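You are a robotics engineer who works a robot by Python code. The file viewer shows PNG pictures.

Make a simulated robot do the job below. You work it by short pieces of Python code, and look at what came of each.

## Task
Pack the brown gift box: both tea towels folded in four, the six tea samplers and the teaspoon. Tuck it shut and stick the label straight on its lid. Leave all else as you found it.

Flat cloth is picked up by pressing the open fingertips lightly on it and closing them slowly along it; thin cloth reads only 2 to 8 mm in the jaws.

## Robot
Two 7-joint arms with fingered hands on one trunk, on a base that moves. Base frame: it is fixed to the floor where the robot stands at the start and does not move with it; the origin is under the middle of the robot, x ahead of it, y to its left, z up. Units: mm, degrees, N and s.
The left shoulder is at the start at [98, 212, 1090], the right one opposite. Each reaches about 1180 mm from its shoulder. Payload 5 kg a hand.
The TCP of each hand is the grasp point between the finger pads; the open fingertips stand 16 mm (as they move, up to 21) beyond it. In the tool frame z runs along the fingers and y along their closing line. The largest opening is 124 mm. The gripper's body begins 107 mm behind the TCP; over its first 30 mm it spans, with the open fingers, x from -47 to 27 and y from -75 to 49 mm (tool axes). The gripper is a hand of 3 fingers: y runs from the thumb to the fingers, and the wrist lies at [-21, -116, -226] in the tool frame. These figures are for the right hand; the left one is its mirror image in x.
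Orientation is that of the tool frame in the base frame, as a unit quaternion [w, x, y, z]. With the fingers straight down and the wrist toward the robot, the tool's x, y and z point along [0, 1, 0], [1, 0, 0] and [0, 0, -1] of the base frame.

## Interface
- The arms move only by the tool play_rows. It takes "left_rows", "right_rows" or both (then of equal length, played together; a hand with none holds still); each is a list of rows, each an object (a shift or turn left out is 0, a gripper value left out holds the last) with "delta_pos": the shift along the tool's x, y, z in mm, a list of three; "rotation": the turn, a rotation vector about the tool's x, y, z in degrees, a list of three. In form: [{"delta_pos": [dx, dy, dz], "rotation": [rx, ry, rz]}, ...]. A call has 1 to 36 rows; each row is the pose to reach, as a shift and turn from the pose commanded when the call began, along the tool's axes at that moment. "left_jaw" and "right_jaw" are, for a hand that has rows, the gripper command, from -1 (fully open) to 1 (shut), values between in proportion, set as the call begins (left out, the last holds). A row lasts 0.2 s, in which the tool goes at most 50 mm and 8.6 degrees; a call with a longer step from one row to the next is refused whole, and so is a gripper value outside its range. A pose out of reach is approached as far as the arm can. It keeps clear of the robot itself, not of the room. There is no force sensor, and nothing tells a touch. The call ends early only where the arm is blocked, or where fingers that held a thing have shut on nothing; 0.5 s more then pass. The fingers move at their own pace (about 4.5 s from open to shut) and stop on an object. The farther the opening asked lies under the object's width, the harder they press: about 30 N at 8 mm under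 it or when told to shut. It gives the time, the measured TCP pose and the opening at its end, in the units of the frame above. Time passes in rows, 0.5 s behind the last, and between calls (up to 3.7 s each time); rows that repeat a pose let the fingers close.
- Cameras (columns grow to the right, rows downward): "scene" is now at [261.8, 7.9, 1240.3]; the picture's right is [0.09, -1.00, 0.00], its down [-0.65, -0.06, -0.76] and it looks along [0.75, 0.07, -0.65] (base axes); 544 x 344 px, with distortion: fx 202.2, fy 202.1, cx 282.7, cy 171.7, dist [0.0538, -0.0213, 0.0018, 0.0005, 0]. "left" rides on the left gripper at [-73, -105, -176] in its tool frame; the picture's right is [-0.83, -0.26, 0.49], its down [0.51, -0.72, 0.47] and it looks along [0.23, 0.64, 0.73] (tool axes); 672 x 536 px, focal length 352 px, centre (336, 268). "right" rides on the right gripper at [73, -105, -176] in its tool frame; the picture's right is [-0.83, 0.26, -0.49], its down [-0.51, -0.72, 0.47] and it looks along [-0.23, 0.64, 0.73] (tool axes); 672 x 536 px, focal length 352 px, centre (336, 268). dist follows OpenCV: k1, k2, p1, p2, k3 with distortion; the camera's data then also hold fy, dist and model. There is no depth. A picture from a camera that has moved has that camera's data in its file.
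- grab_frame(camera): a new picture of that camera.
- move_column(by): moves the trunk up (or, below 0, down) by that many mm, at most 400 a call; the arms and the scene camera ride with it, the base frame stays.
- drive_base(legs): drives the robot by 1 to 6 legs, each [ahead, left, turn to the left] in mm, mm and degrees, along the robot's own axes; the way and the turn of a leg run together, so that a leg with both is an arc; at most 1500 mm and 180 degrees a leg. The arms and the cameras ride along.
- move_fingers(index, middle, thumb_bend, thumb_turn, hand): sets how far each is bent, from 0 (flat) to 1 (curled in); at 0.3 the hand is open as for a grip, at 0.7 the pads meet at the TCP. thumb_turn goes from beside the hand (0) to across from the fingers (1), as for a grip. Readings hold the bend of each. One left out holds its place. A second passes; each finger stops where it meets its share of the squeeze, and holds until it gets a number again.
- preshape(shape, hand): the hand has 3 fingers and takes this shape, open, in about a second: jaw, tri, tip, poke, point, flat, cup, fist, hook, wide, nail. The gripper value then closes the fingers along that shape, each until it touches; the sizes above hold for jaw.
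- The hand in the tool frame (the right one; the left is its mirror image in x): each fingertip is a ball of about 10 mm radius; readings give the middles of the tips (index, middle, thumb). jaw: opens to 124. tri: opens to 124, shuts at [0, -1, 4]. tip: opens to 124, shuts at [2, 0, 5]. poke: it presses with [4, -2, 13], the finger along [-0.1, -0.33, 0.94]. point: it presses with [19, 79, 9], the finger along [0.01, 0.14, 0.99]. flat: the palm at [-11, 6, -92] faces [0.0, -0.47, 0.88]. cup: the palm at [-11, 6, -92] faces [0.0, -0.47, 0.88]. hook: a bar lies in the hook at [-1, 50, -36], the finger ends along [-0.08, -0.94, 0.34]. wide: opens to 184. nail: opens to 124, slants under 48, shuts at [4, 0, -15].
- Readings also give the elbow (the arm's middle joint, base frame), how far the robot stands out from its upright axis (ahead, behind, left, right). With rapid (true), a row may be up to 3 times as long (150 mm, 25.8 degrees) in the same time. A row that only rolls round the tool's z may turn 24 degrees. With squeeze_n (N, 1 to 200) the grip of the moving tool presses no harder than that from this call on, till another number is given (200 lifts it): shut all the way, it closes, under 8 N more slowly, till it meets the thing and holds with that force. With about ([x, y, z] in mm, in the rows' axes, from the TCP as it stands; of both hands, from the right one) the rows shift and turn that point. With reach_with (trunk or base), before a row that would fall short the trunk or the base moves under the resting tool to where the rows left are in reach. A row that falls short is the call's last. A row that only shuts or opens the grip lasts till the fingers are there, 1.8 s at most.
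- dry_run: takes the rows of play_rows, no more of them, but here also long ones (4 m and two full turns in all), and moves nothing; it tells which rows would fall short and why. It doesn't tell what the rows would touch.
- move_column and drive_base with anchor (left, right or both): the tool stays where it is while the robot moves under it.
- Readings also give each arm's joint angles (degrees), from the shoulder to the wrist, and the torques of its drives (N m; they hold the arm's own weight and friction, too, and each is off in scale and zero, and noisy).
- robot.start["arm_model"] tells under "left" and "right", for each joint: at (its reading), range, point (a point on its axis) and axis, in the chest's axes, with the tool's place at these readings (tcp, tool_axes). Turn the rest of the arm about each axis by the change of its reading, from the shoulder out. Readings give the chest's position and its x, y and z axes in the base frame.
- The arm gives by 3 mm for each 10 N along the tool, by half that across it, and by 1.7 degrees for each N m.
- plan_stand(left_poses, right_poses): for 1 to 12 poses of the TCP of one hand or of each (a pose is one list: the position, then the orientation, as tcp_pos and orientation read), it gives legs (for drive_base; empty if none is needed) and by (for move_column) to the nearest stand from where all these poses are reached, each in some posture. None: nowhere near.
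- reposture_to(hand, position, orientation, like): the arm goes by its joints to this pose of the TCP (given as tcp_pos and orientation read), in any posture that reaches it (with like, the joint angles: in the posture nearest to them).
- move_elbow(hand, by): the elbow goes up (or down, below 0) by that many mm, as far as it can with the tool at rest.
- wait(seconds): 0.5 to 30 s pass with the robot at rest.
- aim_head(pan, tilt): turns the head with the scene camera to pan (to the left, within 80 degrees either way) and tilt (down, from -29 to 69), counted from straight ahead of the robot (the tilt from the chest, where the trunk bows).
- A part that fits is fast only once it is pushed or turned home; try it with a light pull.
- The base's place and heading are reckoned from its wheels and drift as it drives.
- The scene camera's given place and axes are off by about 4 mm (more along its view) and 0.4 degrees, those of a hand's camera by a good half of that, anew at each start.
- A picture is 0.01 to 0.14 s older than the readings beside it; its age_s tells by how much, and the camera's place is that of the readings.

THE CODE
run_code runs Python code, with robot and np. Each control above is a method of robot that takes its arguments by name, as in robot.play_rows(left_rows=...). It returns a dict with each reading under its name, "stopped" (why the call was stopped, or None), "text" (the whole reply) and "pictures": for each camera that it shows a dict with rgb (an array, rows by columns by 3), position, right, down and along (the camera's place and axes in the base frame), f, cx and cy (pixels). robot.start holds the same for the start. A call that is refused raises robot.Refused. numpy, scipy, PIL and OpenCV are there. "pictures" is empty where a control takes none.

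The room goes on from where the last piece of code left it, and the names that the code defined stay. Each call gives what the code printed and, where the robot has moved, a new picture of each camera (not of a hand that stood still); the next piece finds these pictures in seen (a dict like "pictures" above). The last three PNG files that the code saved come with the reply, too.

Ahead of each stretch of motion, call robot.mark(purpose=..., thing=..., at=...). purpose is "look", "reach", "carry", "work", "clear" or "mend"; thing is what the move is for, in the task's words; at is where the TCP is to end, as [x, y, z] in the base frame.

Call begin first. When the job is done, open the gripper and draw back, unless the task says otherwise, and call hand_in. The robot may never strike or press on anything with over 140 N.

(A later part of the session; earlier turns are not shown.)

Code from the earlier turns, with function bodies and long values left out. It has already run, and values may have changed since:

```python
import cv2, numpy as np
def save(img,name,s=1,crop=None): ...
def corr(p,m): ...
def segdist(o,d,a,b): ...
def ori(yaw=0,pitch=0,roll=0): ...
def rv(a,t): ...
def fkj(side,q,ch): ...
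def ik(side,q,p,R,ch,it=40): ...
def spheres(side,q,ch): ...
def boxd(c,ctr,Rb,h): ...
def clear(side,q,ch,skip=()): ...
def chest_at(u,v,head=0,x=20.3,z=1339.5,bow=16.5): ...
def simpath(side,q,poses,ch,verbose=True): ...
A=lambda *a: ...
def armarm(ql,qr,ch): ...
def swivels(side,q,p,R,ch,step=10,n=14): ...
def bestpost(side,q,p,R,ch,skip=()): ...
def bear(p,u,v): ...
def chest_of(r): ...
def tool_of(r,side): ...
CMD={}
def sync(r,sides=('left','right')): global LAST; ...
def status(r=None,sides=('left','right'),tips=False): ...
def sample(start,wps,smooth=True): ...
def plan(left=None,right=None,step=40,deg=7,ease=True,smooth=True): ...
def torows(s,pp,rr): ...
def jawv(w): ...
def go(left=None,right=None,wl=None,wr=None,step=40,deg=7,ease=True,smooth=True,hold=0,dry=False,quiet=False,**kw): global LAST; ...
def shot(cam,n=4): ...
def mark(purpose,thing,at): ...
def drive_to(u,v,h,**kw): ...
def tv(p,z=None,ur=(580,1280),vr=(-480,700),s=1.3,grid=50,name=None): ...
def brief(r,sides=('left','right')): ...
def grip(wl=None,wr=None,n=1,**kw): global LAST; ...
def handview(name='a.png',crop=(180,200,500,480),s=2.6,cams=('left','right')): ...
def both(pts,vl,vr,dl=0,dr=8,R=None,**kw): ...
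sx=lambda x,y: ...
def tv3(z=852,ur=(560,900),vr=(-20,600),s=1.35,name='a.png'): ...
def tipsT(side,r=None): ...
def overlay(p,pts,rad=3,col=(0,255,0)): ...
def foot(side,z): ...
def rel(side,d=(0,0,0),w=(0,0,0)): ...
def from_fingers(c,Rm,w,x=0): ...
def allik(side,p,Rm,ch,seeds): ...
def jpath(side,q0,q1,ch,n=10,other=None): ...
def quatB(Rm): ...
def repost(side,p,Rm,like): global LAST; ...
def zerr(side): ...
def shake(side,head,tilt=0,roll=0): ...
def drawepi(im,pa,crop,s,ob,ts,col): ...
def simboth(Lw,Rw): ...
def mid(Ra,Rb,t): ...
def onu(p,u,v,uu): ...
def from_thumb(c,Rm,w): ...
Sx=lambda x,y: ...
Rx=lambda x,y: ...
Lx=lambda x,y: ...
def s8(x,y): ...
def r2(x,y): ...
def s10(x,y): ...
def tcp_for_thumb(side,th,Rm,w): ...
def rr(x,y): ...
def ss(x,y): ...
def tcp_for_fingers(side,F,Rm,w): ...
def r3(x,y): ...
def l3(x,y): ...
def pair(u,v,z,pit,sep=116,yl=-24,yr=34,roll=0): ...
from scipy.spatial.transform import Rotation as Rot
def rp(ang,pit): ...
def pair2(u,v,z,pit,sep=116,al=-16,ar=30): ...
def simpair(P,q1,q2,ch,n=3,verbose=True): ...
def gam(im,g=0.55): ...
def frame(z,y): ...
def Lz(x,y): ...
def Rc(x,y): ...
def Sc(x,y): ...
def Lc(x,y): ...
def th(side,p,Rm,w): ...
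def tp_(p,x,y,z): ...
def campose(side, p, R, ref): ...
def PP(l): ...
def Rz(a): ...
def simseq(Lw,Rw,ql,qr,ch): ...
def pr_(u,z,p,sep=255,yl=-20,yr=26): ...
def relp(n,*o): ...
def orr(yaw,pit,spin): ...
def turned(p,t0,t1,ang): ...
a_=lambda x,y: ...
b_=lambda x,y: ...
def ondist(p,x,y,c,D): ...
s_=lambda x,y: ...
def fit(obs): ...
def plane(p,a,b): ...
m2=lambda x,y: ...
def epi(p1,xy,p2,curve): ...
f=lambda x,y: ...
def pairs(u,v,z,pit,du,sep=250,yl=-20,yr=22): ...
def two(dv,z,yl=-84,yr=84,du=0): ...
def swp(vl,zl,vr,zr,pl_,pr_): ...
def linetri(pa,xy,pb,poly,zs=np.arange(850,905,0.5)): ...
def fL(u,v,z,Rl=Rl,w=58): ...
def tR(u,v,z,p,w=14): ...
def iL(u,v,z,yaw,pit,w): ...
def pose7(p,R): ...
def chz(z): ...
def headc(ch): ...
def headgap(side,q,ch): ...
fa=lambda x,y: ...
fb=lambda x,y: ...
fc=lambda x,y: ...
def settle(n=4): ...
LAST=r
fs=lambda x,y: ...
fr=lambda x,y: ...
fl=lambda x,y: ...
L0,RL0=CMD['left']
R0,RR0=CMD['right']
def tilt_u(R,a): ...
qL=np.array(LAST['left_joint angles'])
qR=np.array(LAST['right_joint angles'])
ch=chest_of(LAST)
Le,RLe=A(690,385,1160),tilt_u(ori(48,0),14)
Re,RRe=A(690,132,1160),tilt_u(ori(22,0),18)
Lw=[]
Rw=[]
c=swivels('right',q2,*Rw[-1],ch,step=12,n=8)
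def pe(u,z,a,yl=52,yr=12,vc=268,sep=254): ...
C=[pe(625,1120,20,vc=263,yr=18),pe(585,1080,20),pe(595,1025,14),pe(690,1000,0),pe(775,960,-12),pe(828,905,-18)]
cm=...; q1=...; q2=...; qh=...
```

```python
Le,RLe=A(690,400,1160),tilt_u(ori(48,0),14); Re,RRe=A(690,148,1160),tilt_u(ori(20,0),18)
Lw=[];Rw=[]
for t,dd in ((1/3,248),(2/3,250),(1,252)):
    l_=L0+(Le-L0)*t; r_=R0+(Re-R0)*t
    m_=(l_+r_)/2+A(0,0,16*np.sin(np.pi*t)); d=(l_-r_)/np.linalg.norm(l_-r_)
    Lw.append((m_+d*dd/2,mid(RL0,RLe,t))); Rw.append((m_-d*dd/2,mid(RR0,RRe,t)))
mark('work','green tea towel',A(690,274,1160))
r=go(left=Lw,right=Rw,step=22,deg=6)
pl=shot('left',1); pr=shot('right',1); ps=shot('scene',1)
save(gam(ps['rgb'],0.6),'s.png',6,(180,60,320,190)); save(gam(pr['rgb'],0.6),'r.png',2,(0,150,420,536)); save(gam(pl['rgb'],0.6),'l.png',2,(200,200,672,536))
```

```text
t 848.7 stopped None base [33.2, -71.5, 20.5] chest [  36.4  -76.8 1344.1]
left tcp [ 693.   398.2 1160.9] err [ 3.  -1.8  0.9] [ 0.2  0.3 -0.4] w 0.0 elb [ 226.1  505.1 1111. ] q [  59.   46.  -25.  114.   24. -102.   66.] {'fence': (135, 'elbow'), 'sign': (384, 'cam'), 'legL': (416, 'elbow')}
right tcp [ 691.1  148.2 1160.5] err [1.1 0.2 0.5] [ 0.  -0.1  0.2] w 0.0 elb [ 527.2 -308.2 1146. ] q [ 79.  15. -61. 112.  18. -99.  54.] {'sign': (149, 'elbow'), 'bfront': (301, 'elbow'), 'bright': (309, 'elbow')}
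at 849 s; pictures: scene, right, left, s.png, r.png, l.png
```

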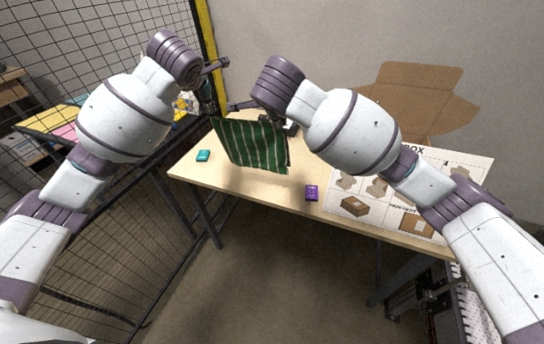

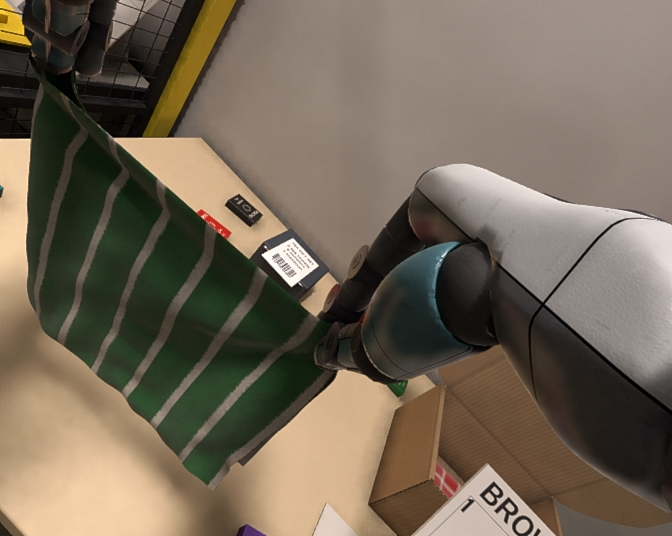

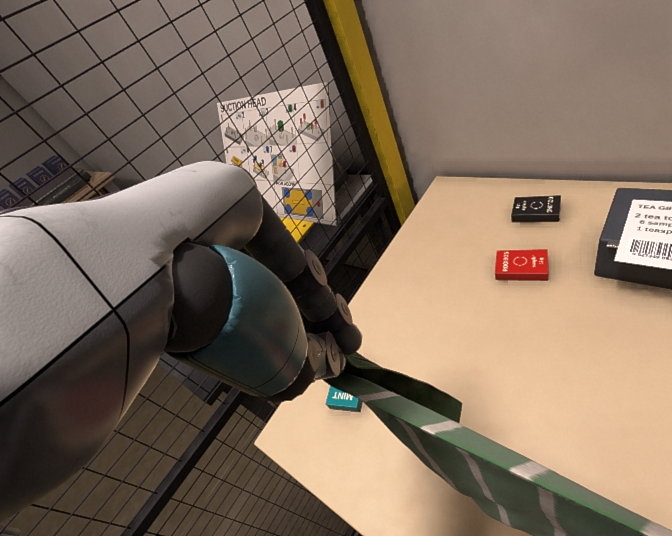

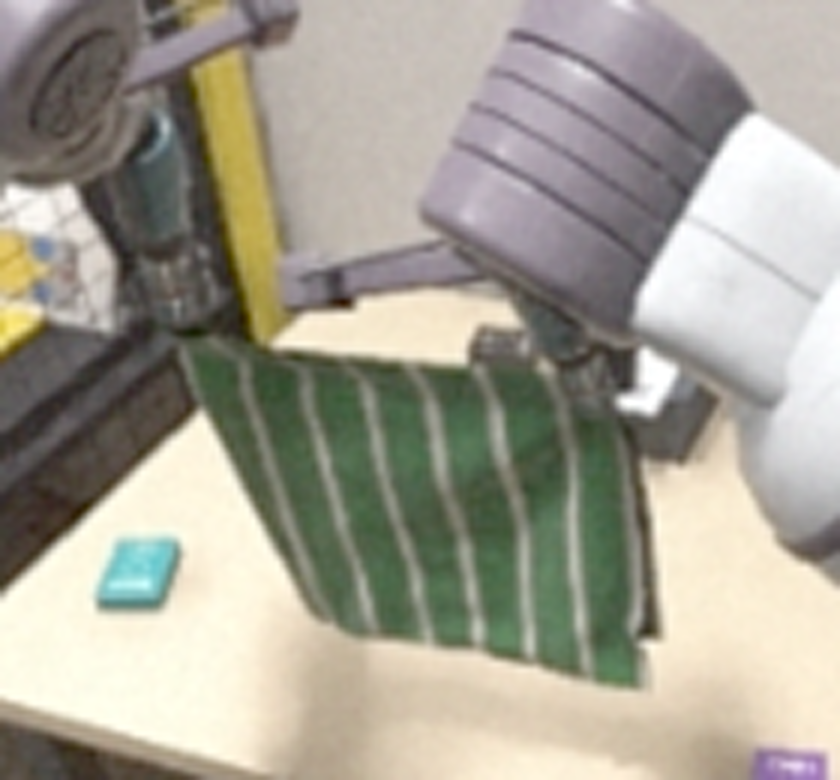

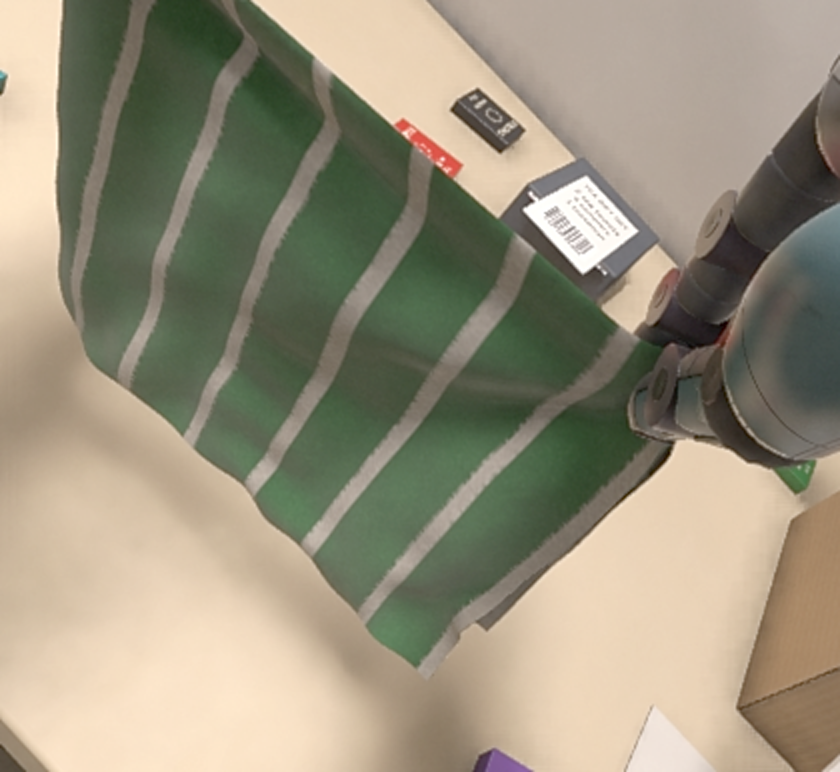

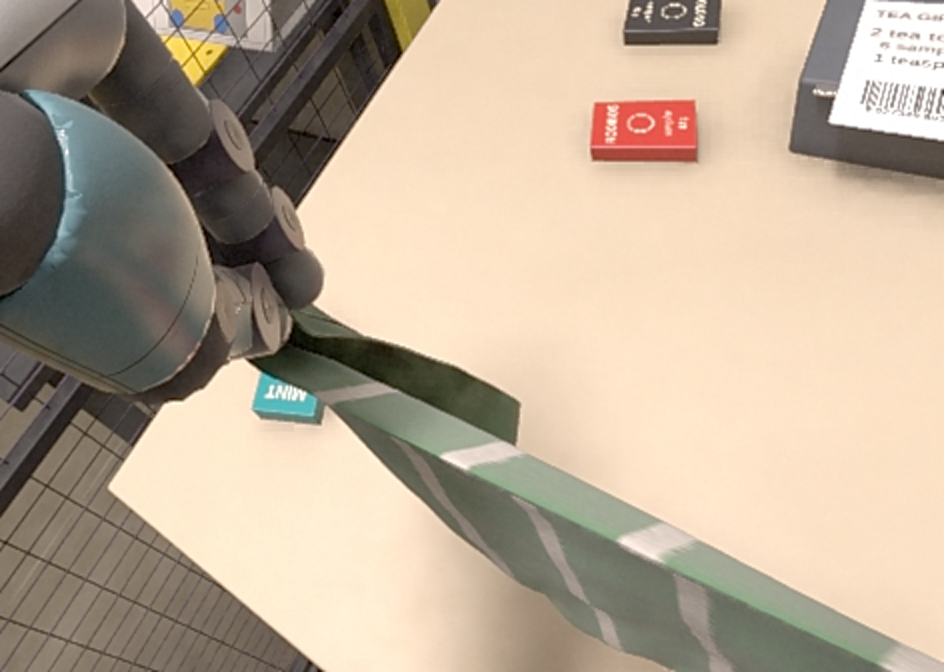

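```python
qL=np.array(LAST['left_joint angles']); qR=np.array(LAST['right_joint angles']); ch=chest_of(LAST)
c=swivels('right',qR,*CMD['right'],ch,step=12,n=9); qh=max(c,key=lambda x:-abs(fkj('right',x,ch)[2][3][2]-1490)); print(np.round(qh),np.round(fkj('right',qh,ch)[2][3]))
def pe(u,z,a,yl=100,yr=16,vc=285,sep=258): return (A(u,vc+sep/2,z),tilt_u(ori(yl,-10),a*0.7)),(A(u,vc-sep/2,z),tilt_u(ori(yr,0),a))
C=[pe(650,1130,20,vc=280,yl=80,sep=255),pe(590,1085,20),pe(595,1025,14),pe(690,1000,0),pe(775,960,-12),pe(828,905,-18)]
q1,q2=simpair(C,qL,qh,ch,n=4); print(armarm(q1,q2,ch))
```

```text
[ 129.   17. -115.  113.   47.  -70.   98.] [ 536. -322. 1511.]
[ 650.  280. 1130.] err 0 gap 86 L [  70   55  -41  112   42 -111  106] R [ 127   14 -115  117   43  -78  108] {}
[ 590.  285. 1085.] err 0 gap 116 L [  69   62  -48  117   51 -113  132] R [ 124   10 -117  122   40  -85  115] {'fence': (65, 'lelbow')}
[ 595.  285. 1025.] err 0 gap 121 L [  67   60  -51  113   49 -111  131] R [ 119   11 -119  118   39  -80  114] {'fence': (67, 'lelbow')}
[ 690.  285. 1000.] err 0 gap 105 L [  78   48  -61   91   49 -113  122] R [ 117   15 -117  102   55  -61   96] {}
[775. 285. 960.] err 0 gap 83 L [  84   34  -66   64   46 -111  110] R [ 111   13 -116   80   75  -53   71] {}
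[828. 285. 905.] err 0 gap 58 L [  87   20  -70   36   43 -102  100] R [ 104    8 -113   61   86  -52   53] {'sign': (33, 'rfore')}
(58, 'fore', 'cam')
at 849 s; pictures: none, as the robot has not moved
```

```python
pl=shot('left',2); pr=shot('right',2); ps=shot('scene',2)
save(gam(pl['rgb'],0.45),'l.png',5,(320,330,540,536)); save(gam(pr['rgb'],0.45),'r.png',3,(0,20,200,400))
for z in (930,950,970): print(z,tp_(pl,460,402,z),tp_(pl,458,421,z))
for xy in [(470,497),(508,521)]: print(tp_(pl,*xy,925))
print(tp_(pr,45,332,925),tp_(pr,63,343,925),tp_(pr,213,488,925))
```

```text
930 [769. 388. 930.] [749. 382. 930.]
950 [762. 382. 950.] [743. 376. 950.]
970 [755. 376. 970.] [738. 371. 970.]
[691. 347. 925.]
[690. 314. 925.]
[686. 327. 925.] [690. 310. 925.] [698. 112. 925.]
at 850 s; pictures: l.png, r.png
```

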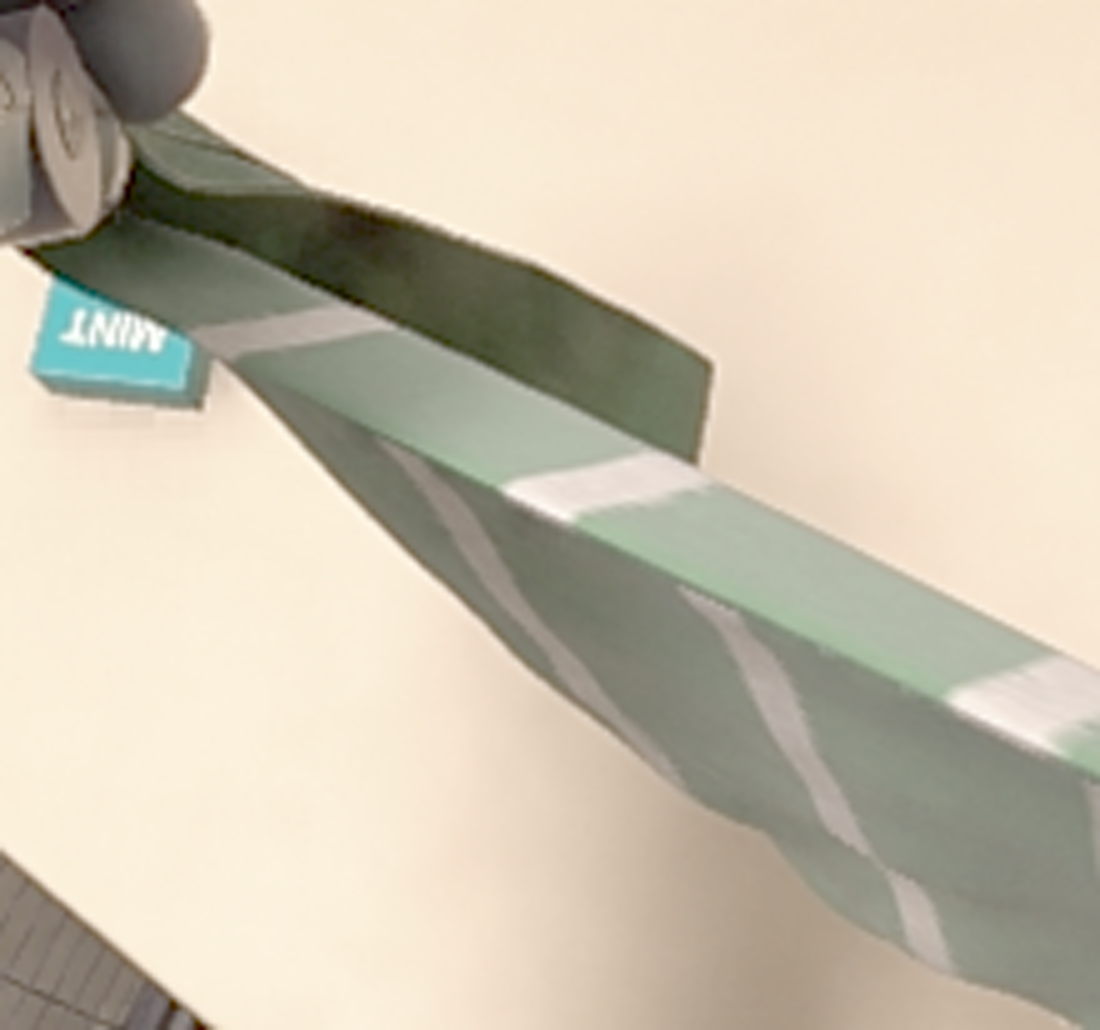

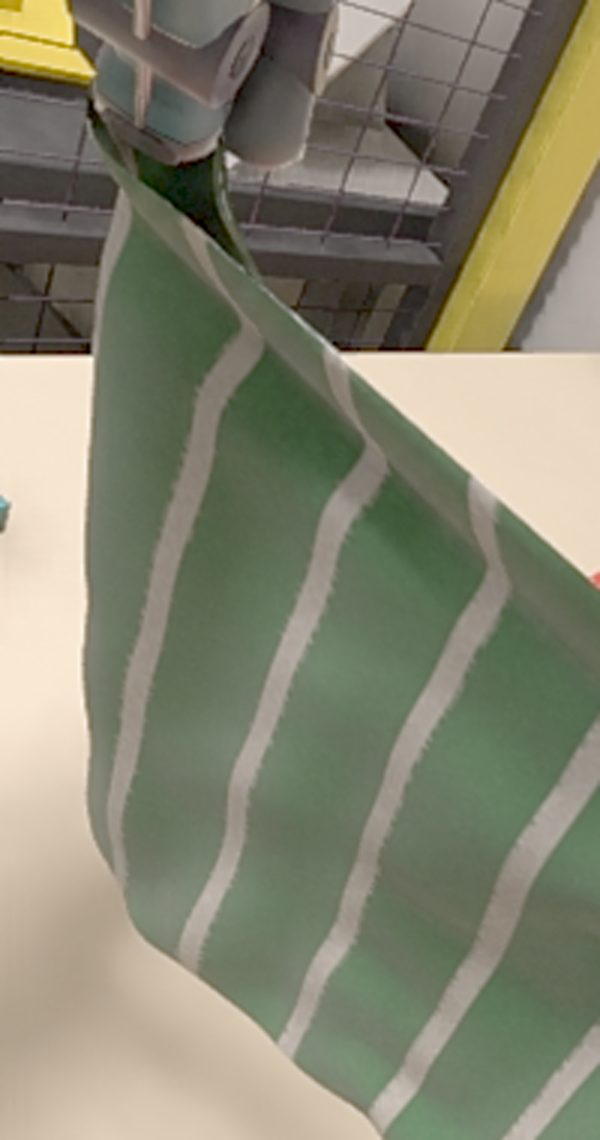

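```python
r=robot.move_elbow(hand='right',by=360); LAST=r; status(r,['right'])
def pe(u,z,a,yl=88,yr=16,vc=285,sep=262): return (A(u,vc+sep/2,z),tilt_u(ori(yl,0),a)),(A(u,vc-sep/2,z),tilt_u(ori(yr,0),a))
C=[pe(640,1135,22,vc=280,yl=70,sep=257),pe(580,1090,26),pe(570,1025,26)]
qL=np.array(LAST['left_joint angles']); qR=np.array(LAST['right_joint angles']); ch=chest_of(LAST)
q1,q2=simpair(C,qL,qR,ch,n=4); print(armarm(q1,q2,ch))
go(left=[a for a,b in C],right=[b for a,b in C],dry=True);
```

```text
t 852.4 stopped None base [33.2, -71.4, 20.5] chest [  36.4  -76.6 1344.5]
right tcp [ 690.4  149.2 1160.3] err [0.4 1.2 0.3] [ 0.3 -0.   0.1] w 0.0 elb [ 538.8 -326.  1501. ] q [ 128.   18. -113.  112.   46.  -71.   97.] {'sign': (225, 'knuckle'), 'bfront': (383, 'knuckle'), 'bleft': (383, 'knuckle')}
[ 640.  280. 1135.] err 0 gap 58 L [  50   45  -20  122   14 -110   87] R [ 126   14 -114  119   41  -82  108] {}
[ 580.  285. 1090.] err 0 gap 60 L [  45   55  -25  128   21 -114  116] R [ 123    9 -117  124   35  -92  117] {}
[ 570.  285. 1025.] err 0 gap 70 L [  38   55  -26  127   17 -108  119] R [ 118    6 -122  123   29  -93  121] {}
(70, 'fore', 'cam')
9 rows: every row is in reach
at 853 s; pictures: scene
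```

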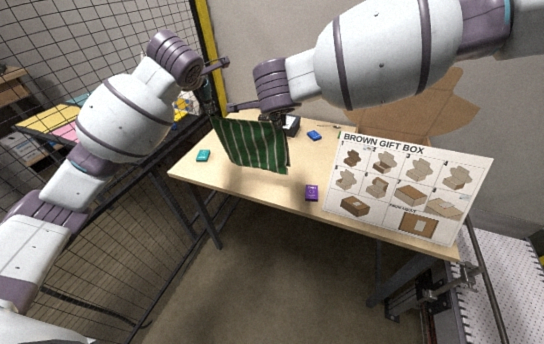

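```python
mark('work','green tea towel',A(570,285,1025))
r=go(left=[a for a,b in C],right=[b for a,b in C],step=22,deg=6)
pl=shot('left',1); pr=shot('right',1); ps=shot('scene',1)
save(gam(ps['rgb'],0.6),'s.png',5,(160,110,320,250)); save(gam(pr['rgb'],0.5),'r.png',2,(0,0,420,536)); save(gam(pl['rgb'],0.5),'l.png',2,(200,200,672,536))
```

```text
t 855.8 stopped None base [33.2, -71.4, 20.5] chest [  36.7  -76.3 1343.5]
left tcp [ 572.   416.1 1026.9] err [2.  0.1 1.9] [ 0.   0.2 -0.3] w 0.0 elb [  99.5  513.7 1053.1] q [  35.   50.  -20.  127.   13. -110.  113.] {'fence': (126, 'elbow'), 'legL': (297, 'knuckle'), 'sign': (406, 'cam')}
right tcp [ 570.2  155.1 1026.5] err [0.2 1.1 1.5] [0.2 0.2 0.3] w 0.0 elb [ 563.7 -239.3 1397.9] q [ 115.    8. -119.  123.   28.  -94.  118.] {'sign': (250, 'knuckle'), 'bfront': (399, 'knuckle'), 'bleft': (399, 'knuckle')}
at 856 s; pictures: scene, right, left, s.png, r.png, l.png
```

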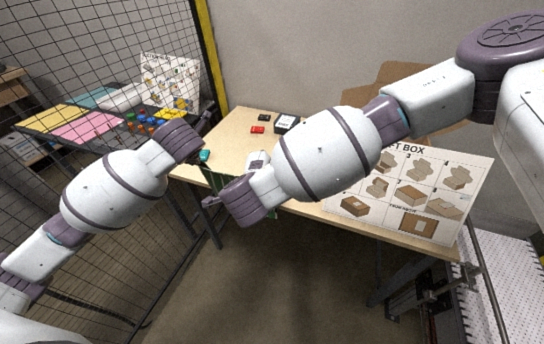

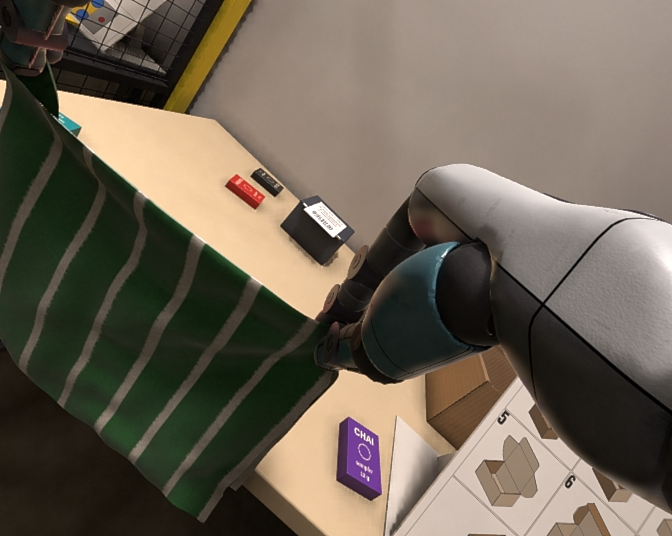

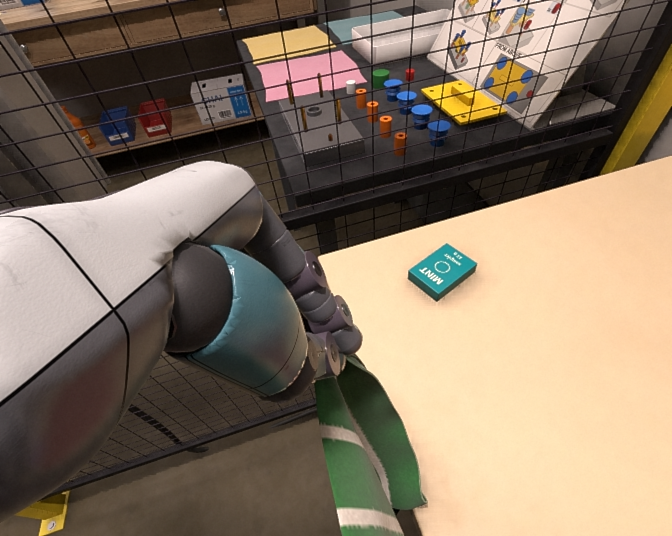

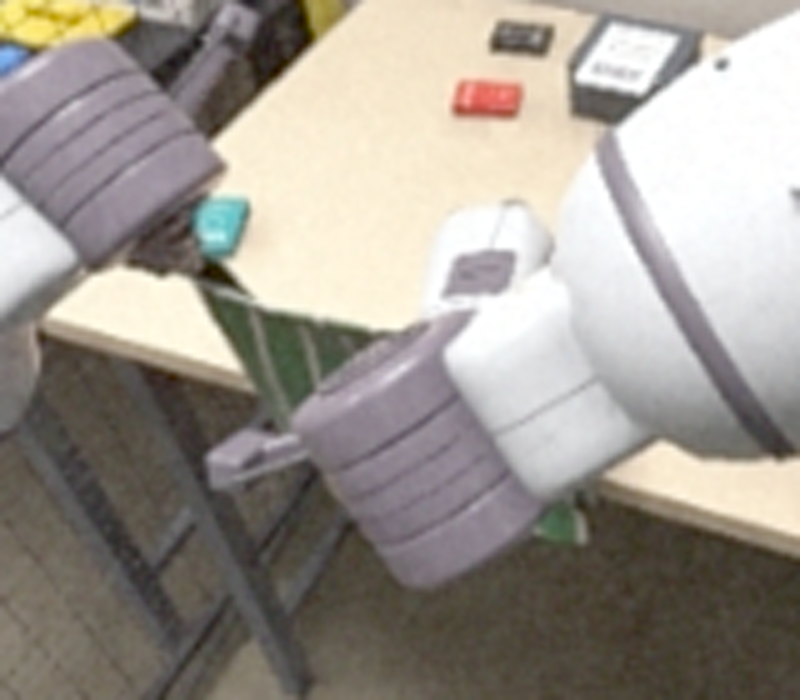

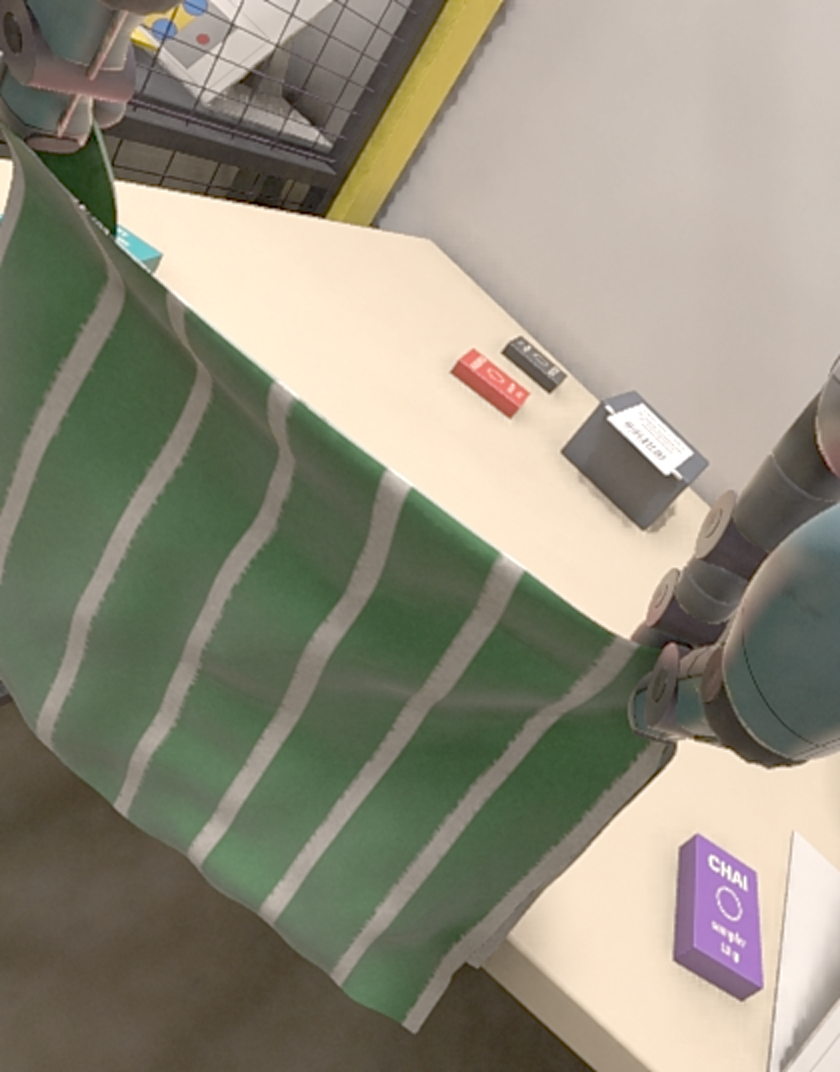

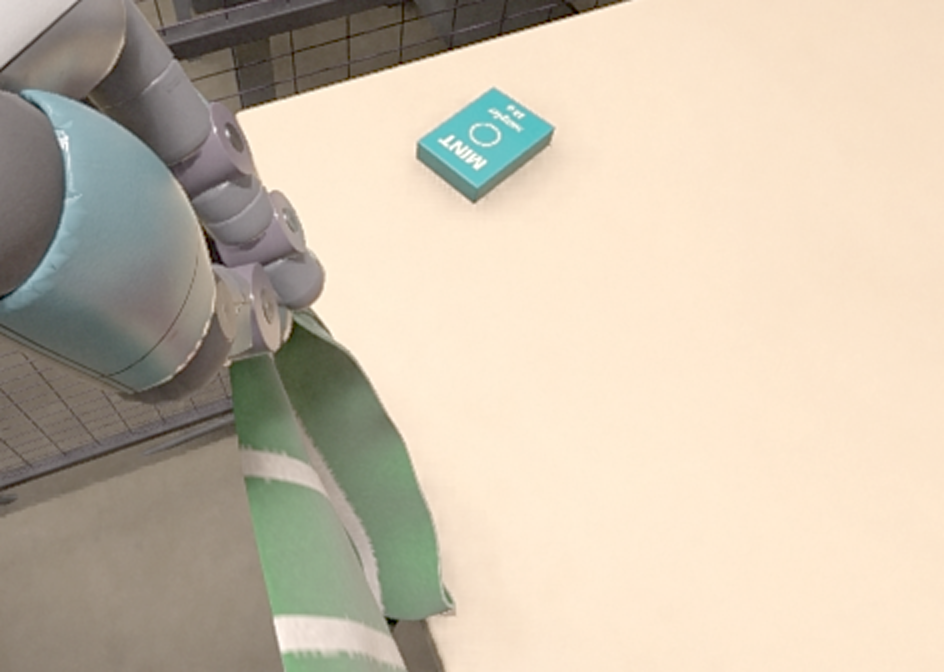

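```python
print(tp_(pl,200+452/2,200+607/2,852))
C=[pe(580,1012,22,vc=262),pe(612,1000,16,vc=250),pe(690,990,2,vc=254),pe(760,965,-10,vc=260),pe(822,910,-15,vc=266,yr=10)]
qL=np.array(LAST['left_joint angles']); qR=np.array(LAST['right_joint angles']); ch=chest_of(LAST)
q1,q2=simpair(C,qL,qR,ch,n=4); print(armarm(q1,q2,ch),clear('right',q2,ch))
```

```text
[615. 344. 852.]
[ 580.  262. 1012.] err 0 gap 70 L [  39   47  -25  125   12 -114  112] R [ 115   12 -120  124   28  -90  117] {}
[ 612.  250. 1000.] err 0 gap 70 L [  55   52  -44  118   23 -114  120] R [ 115   16 -119  120   32  -81  113] {}
[690. 254. 990.] err 0 gap 70 L [  77   46  -65   98   37 -114  116] R [ 115   19 -117  106   49  -63   97] {}
[760. 260. 965.] err 0 gap 63 L [  83   35  -69   74   38 -113  103] R [ 112   17 -115   87   70  -54   76] {}
[822. 266. 910.] err 0 gap 33 L [  86   23  -72   48   36 -104   94] R [ 106   11 -114   68   78  -54   66] {'sign': (43, 'rfore')}
(33, 'fore', 'cam') {'sign': (43, 'fore'), 'table': (104, 'knuckle'), 'disp': (138, 'knuckle')}
at 856 s; pictures: none, as the robot has not moved
```

```python
def pe(u,z,a,yl=138,yr=16,vc=285,sep=264,pl_=-24): return (A(u,vc+sep/2,z),tilt_u(ori(yl,pl_),a*0.6)),(A(u,vc-sep/2,z),tilt_u(ori(yr,0),a))
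C=[pe(560,1045,22,yl=112,pl_=-12),pe(555,1035,20),pe(612,1000,14),pe(690,990,2),pe(760,965,-10),pe(822,910,-15,yr=10,yl=130,pl_=-16)]
q1,q2=simpair(C,qL,qR,ch,n=4); print(armarm(q1,q2,ch),clear('right',q2,ch))
go(left=[a for a,b in C],right=[b for a,b in C],dry=True);
```

```text
[ 560.  285. 1045.] err 0 gap 90 L [  61   63  -43  118   54 -114  144] R [ 116    9 -116  124   33  -93  116] {'fence': (62, 'lelbow')}
[ 555.  285. 1035.] err 0 gap 153 L [  53   64  -33  117   66 -107  167] R [ 116   10 -116  124   33  -92  116] {'fence': (61, 'lelbow')}
[ 612.  285. 1000.] err 0 gap 163 L [  58   56  -38  106   61 -110  162] R [ 114   13 -117  116   35  -80  111] {'fence': (68, 'lelbow')}
[690. 285. 990.] err 0 gap 147 L [  71   47  -49   88   61 -113  157] R [ 113   16 -114  103   50  -65   96] {}
[760. 285. 965.] err 0 gap 129 L [  80   37  -56   66   58 -114  148] R [ 110   15 -112   85   69  -56   75] {}
[822. 285. 910.] err 0 gap 67 L [  88   20  -66   32   50 -107  128] R [ 104    9 -112   66   77  -56   66] {'sign': (44, 'rfore')}
(67, 'fore', 'cam') {'sign': (44, 'fore'), 'table': (104, 'knuckle'), 'disp': (134, 'knuckle')}
17 rows: every row is in reach
at 857 s; pictures: scene
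```

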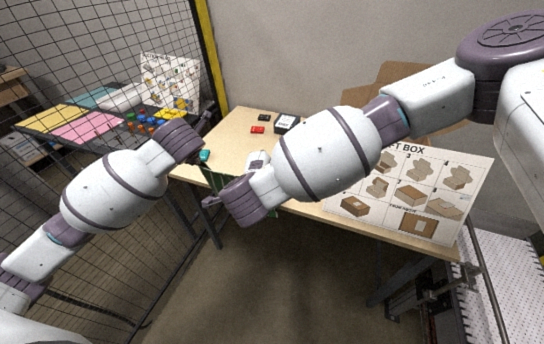

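```python
C=[pe(555,1048,22,yl=110,pl_=-14),pe(545,1035,20,yl=133,pl_=-27)]
r=go(left=[a for a,b in C],right=[b for a,b in C],step=15,deg=6,hold=3)
pl=shot('left',1); pr=shot('right',1); ps=shot('scene',1)
save(gam(ps['rgb'],0.6),'s.png',5,(160,110,320,250)); save(gam(pr['rgb'],0.5),'r.png',2,(0,0,420,536)); save(gam(pl['rgb'],0.5),'l.png',2,(150,200,620,536))
```

```text
t 859.5 stopped None base [33.2, -71.4, 20.5] chest [  36.2  -76.4 1344.5]
left tcp [ 547.8  417.  1036.9] err [ 2.8 -0.   1.9] [ 0.3  0.1 -0.3] w 0.0 elb [  89.3  585.  1186.1] q [  49.   67.  -30.  118.   66. -103.  161.] {'fence': (55, 'elbow'), 'legL': (295, 'knuckle'), 'sign': (487, 'thumb')}
right tcp [ 545.4  153.9 1036. ] err [0.4 0.9 1. ] [0.2 0.  0.2] w 0.0 elb [ 563.5 -249.2 1402. ] q [ 115.    9. -116.  125.   33.  -93.  117.] {'sign': (263, 'knuckle'), 'bfront': (414, 'knuckle'), 'bleft': (414, 'knuckle')}
at 860 s; pictures: scene, right, left, s.png, r.png, l.png
```

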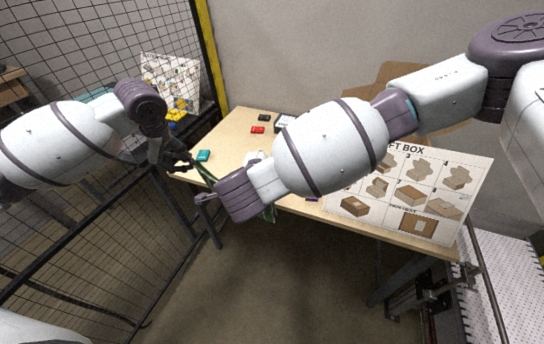

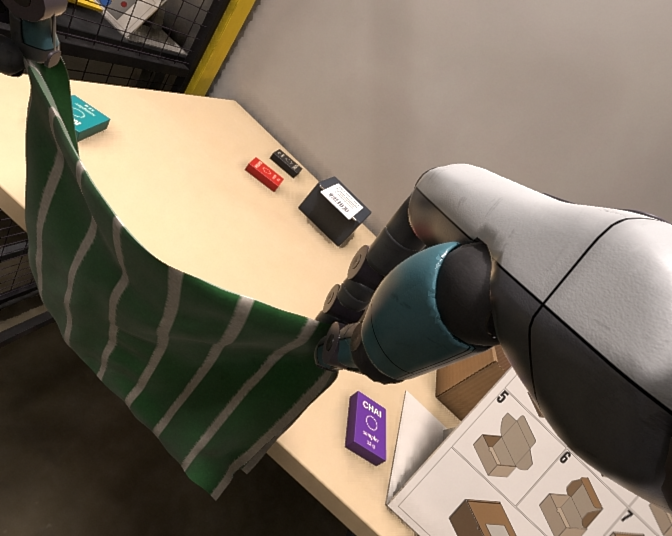

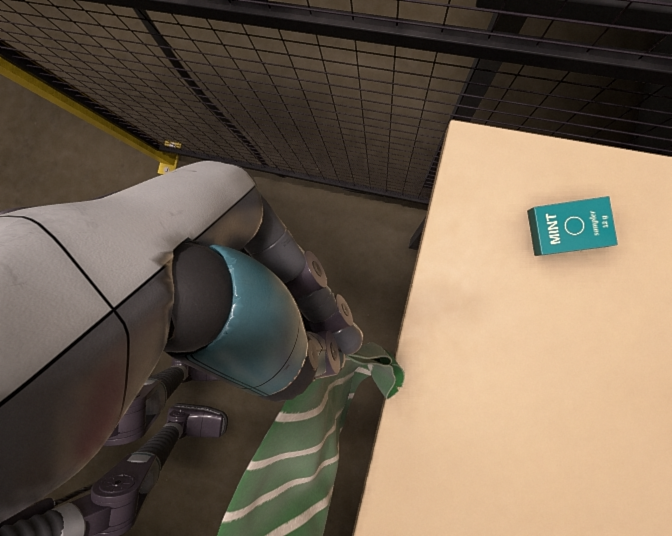

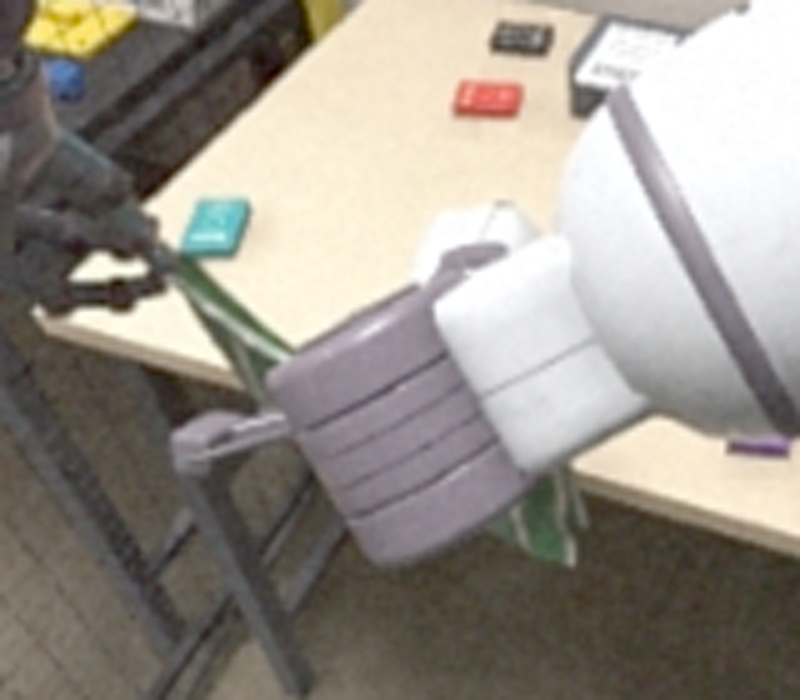

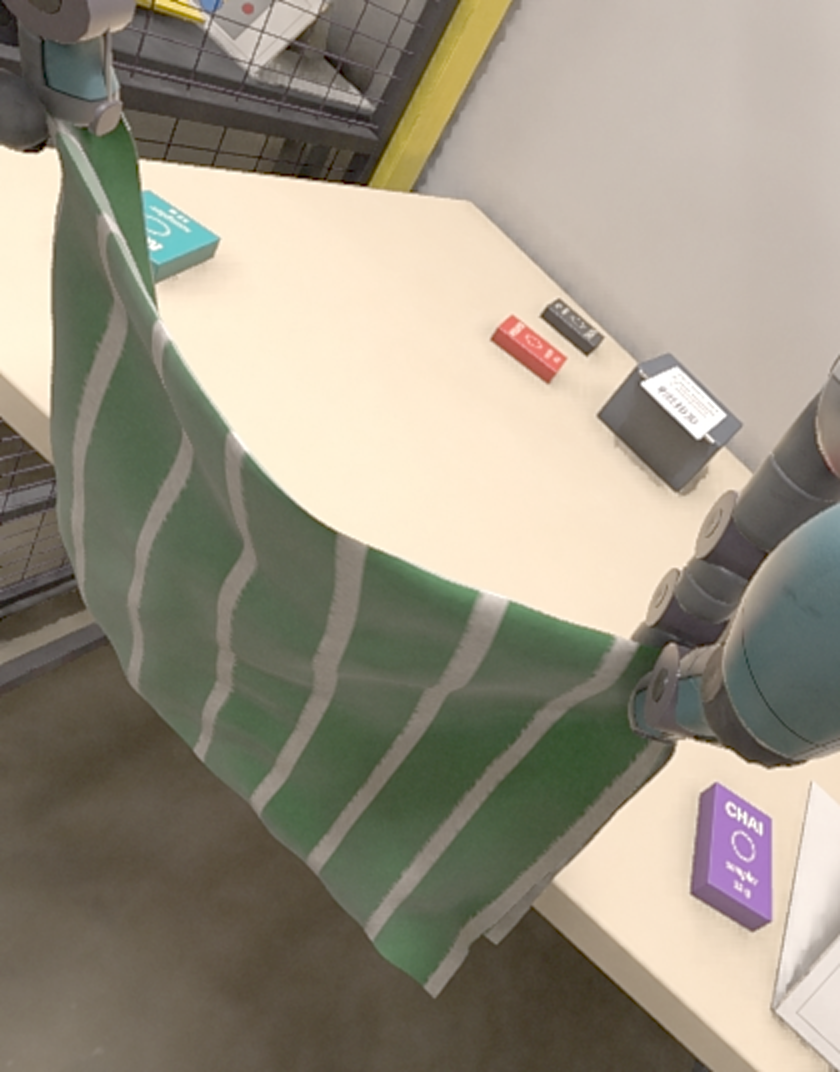

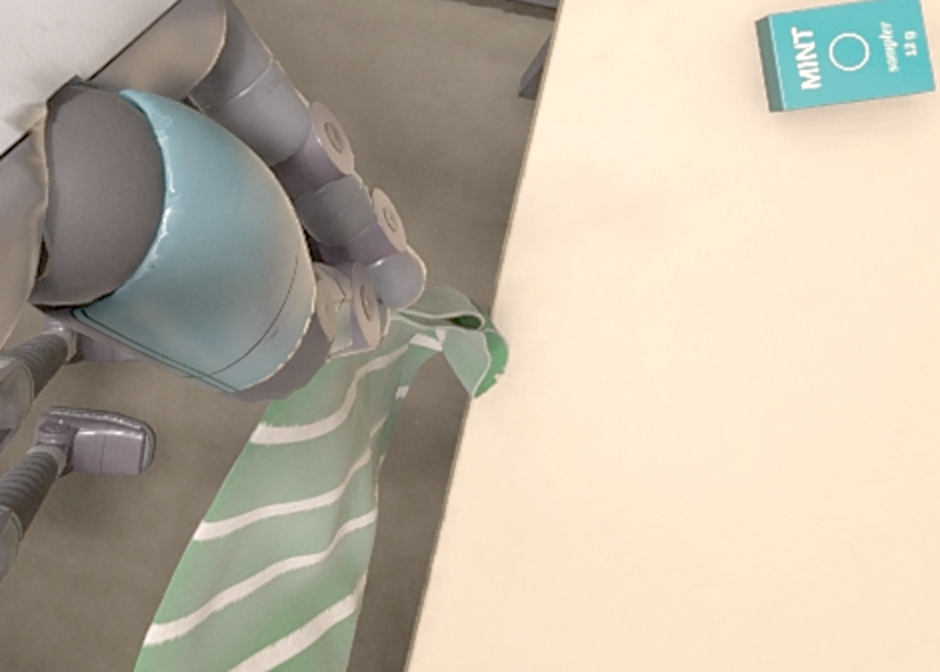

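```python
C=[pe(525,1040,20,yl=133,pl_=-22,sep=284,vc=279)]
qL=np.array(LAST['left_joint angles']); qR=np.array(LAST['right_joint angles']); q1,q2=simpair(C,qL,qR,ch,n=2)
r=go(left=[a for a,b in C],right=[b for a,b in C],step=8,deg=3,hold=3)
pl=shot('left',1); pr=shot('right',1)
save(gam(pr['rgb'],0.5),'r.png',2,(0,0,420,536)); save(gam(pl['rgb'],0.5),'l.png',4,(230,280,480,536))
```

```text
[ 525.  279. 1040.] err 0 gap 184 L [  50   68  -31  121   66 -108  163] R [ 116   10 -115  129   34  -96  118] {'fence': (52, 'lelbow')}
t 861.7 stopped None base [33.2, -71.4, 20.5] chest [  35.9  -76.5 1344.9]
left tcp [ 527.8  420.6 1041.9] err [ 2.8 -0.4  1.9] [ 0.   0.2 -0.1] w 0.0 elb [  91.7  586.6 1191.1] q [  51.   67.  -32.  120.   66. -108.  163.] {'fence': (54, 'elbow'), 'legL': (312, 'knuckle'), 'sign': (491, 'thumb')}
right tcp [ 525.2  137.6 1041.1] err [0.2 0.6 1.1] [0.2 0.  0.2] w 0.0 elb [ 563.3 -255.3 1404.9] q [ 115.   10. -116.  128.   34.  -96.  118.] {'sign': (267, 'knuckle'), 'bfront': (422, 'knuckle'), 'bleft': (422, 'knuckle')}
at 862 s; pictures: scene, right, left, r.png, l.png
```

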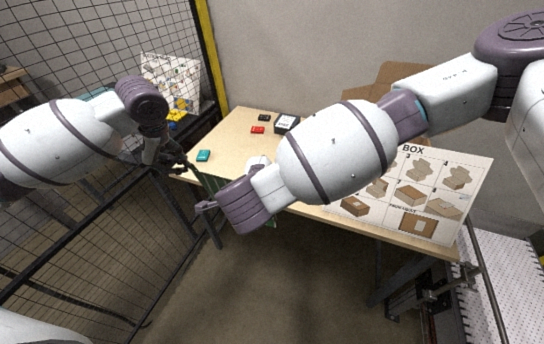

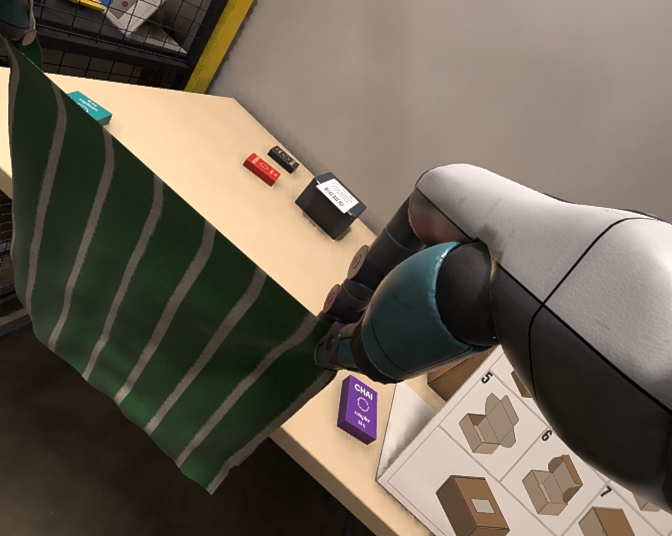

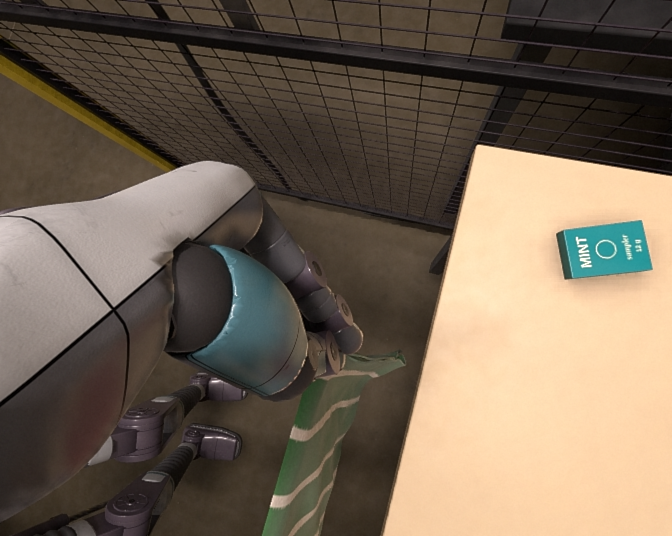

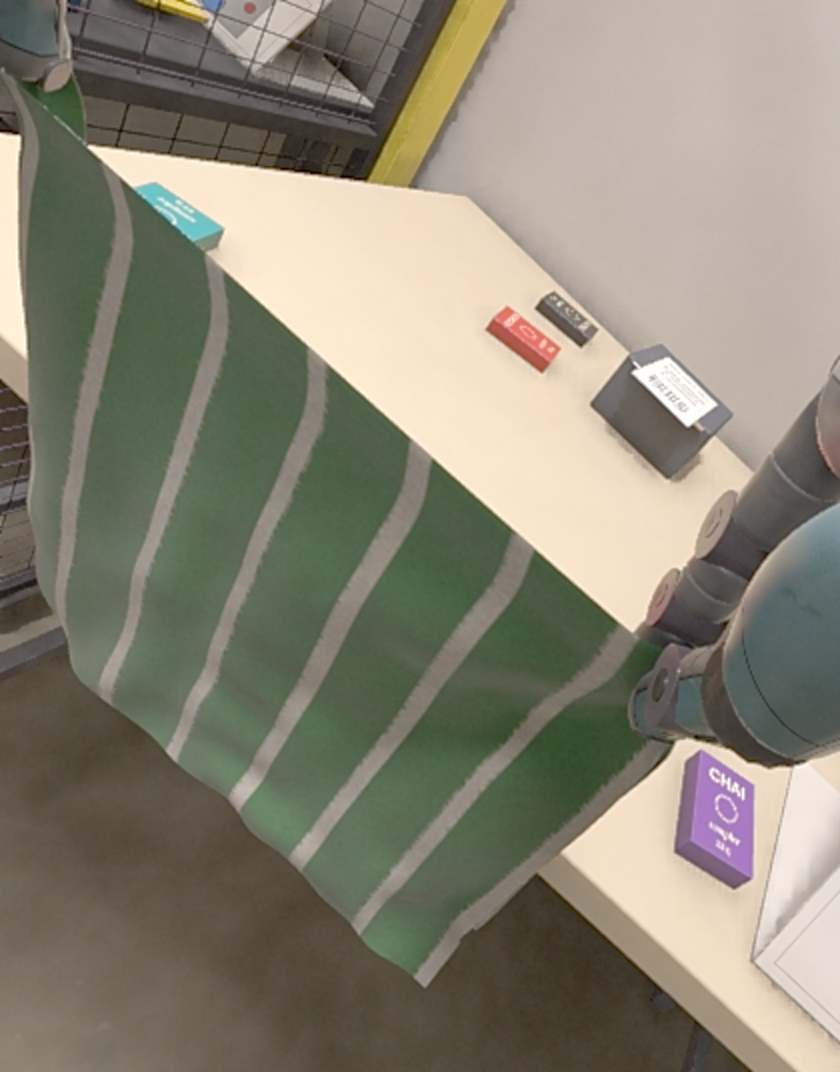

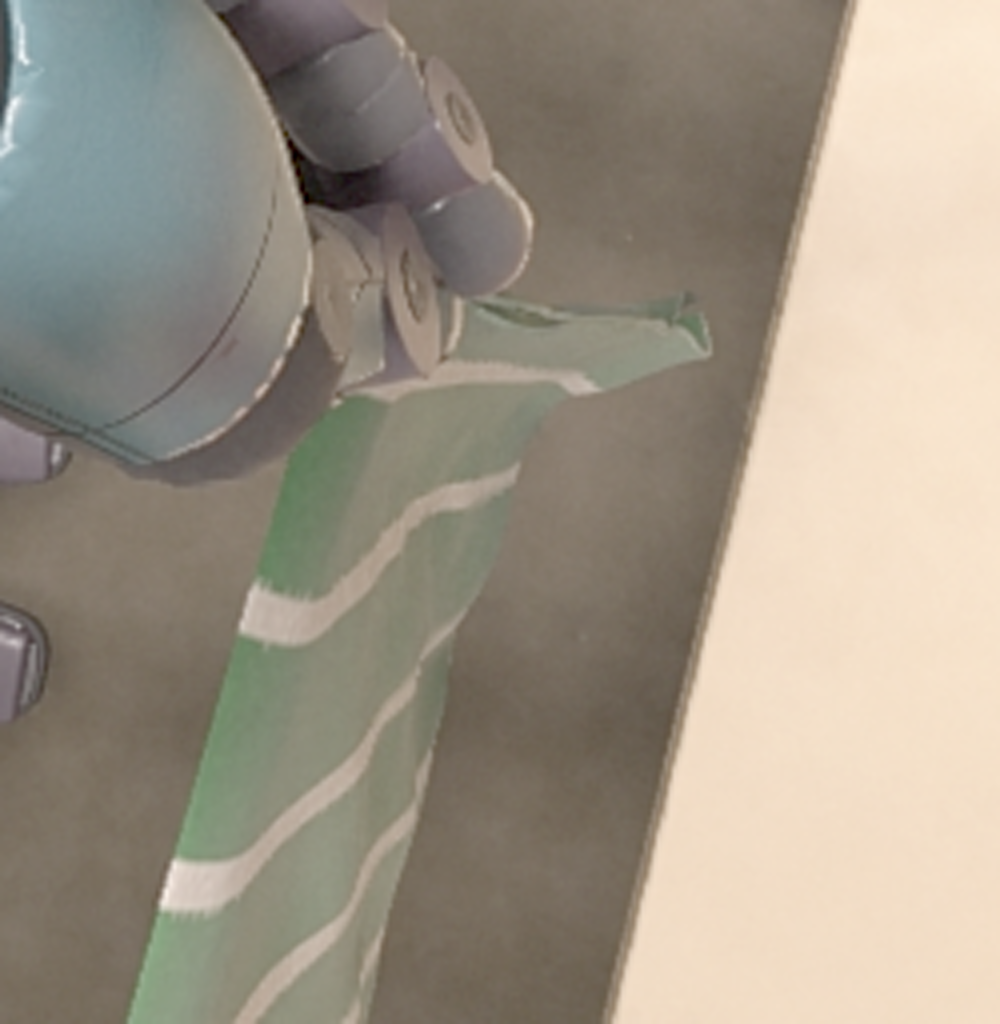

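```python
kw=dict(yl=133,pl_=-22,sep=284)
C=[pe(560,1012,16,vc=273,**kw),pe(615,998,10,vc=262,**kw),pe(690,988,0,vc=268,**kw),pe(755,965,-10,vc=276,**kw)]
qL=np.array(LAST['left_joint angles']); qR=np.array(LAST['right_joint angles']); q1,q2=simpair(C+[pe(822,910,-15,vc=280,yr=10,**kw)],qL,qR,ch,n=3)
r=go(left=[a for a,b in C],right=[b for a,b in C],step=16,deg=5)
pl=shot('left',1); pr=shot('right',1); ps=shot('scene',2)
save(gam(ps['rgb'],0.7),'s.png',5,(160,100,320,230)); save(gam(pr['rgb'],0.6),'r.png',2,(0,0,420,536)); save(gam(pl['rgb'],0.6),'l.png',2,(100,200,620,536))
```

```text
[ 560.  273. 1012.] err 0 gap 186 L [  54   62  -35  114   62 -110  161] R [ 114   13 -117  124   33  -88  115] {'fence': (58, 'lelbow')}
[615. 262. 998.] err 0 gap 178 L [  62   54  -42  104   60 -113  159] R [ 114   18 -117  118   38  -77  108] {}
[690. 268. 988.] err 0 gap 166 L [  75   47  -55   87   62 -113  153] R [ 114   19 -115  104   51  -63   94] {}
[755. 276. 965.] err 0 gap 146 L [  81   37  -59   66   59 -114  144] R [ 111   17 -113   88   68  -56   76] {}
[822. 280. 910.] err 0 gap 108 L [  86   24  -64   37   54 -105  132] R [ 105   11 -113   68   77  -55   66] {'sign': (41, 'rfore')}
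t 868.1 stopped None base [33.2, -71.4, 20.5] chest [  36.2  -76.4 1344.4]
left tcp [756.9 417.  966.2] err [ 1.9 -1.   1.2] [-0.   0.3 -0.3] w 0.0 elb [ 347.6  458.9 1201.1] q [  83.   38.  -63.   66.   61. -112.  144.] {'fence': (181, 'elbow'), 'legL': (229, 'knuckle'), 'disp': (274, 'thumb')}
right tcp [755.2 135.3 965.6] err [0.2 1.3 0.6] [-0.   0.1  0.3] w 0.0 elb [ 567.3 -312.4 1364. ] q [ 111.   17. -113.   87.   69.  -56.   75.] {'sign': (112, 'fore'), 'disp': (226, 'knuckle'), 'bfront': (227, 'knuckle')}
at 869 s; pictures: scene, right, left, s.png, r.png, l.png
```

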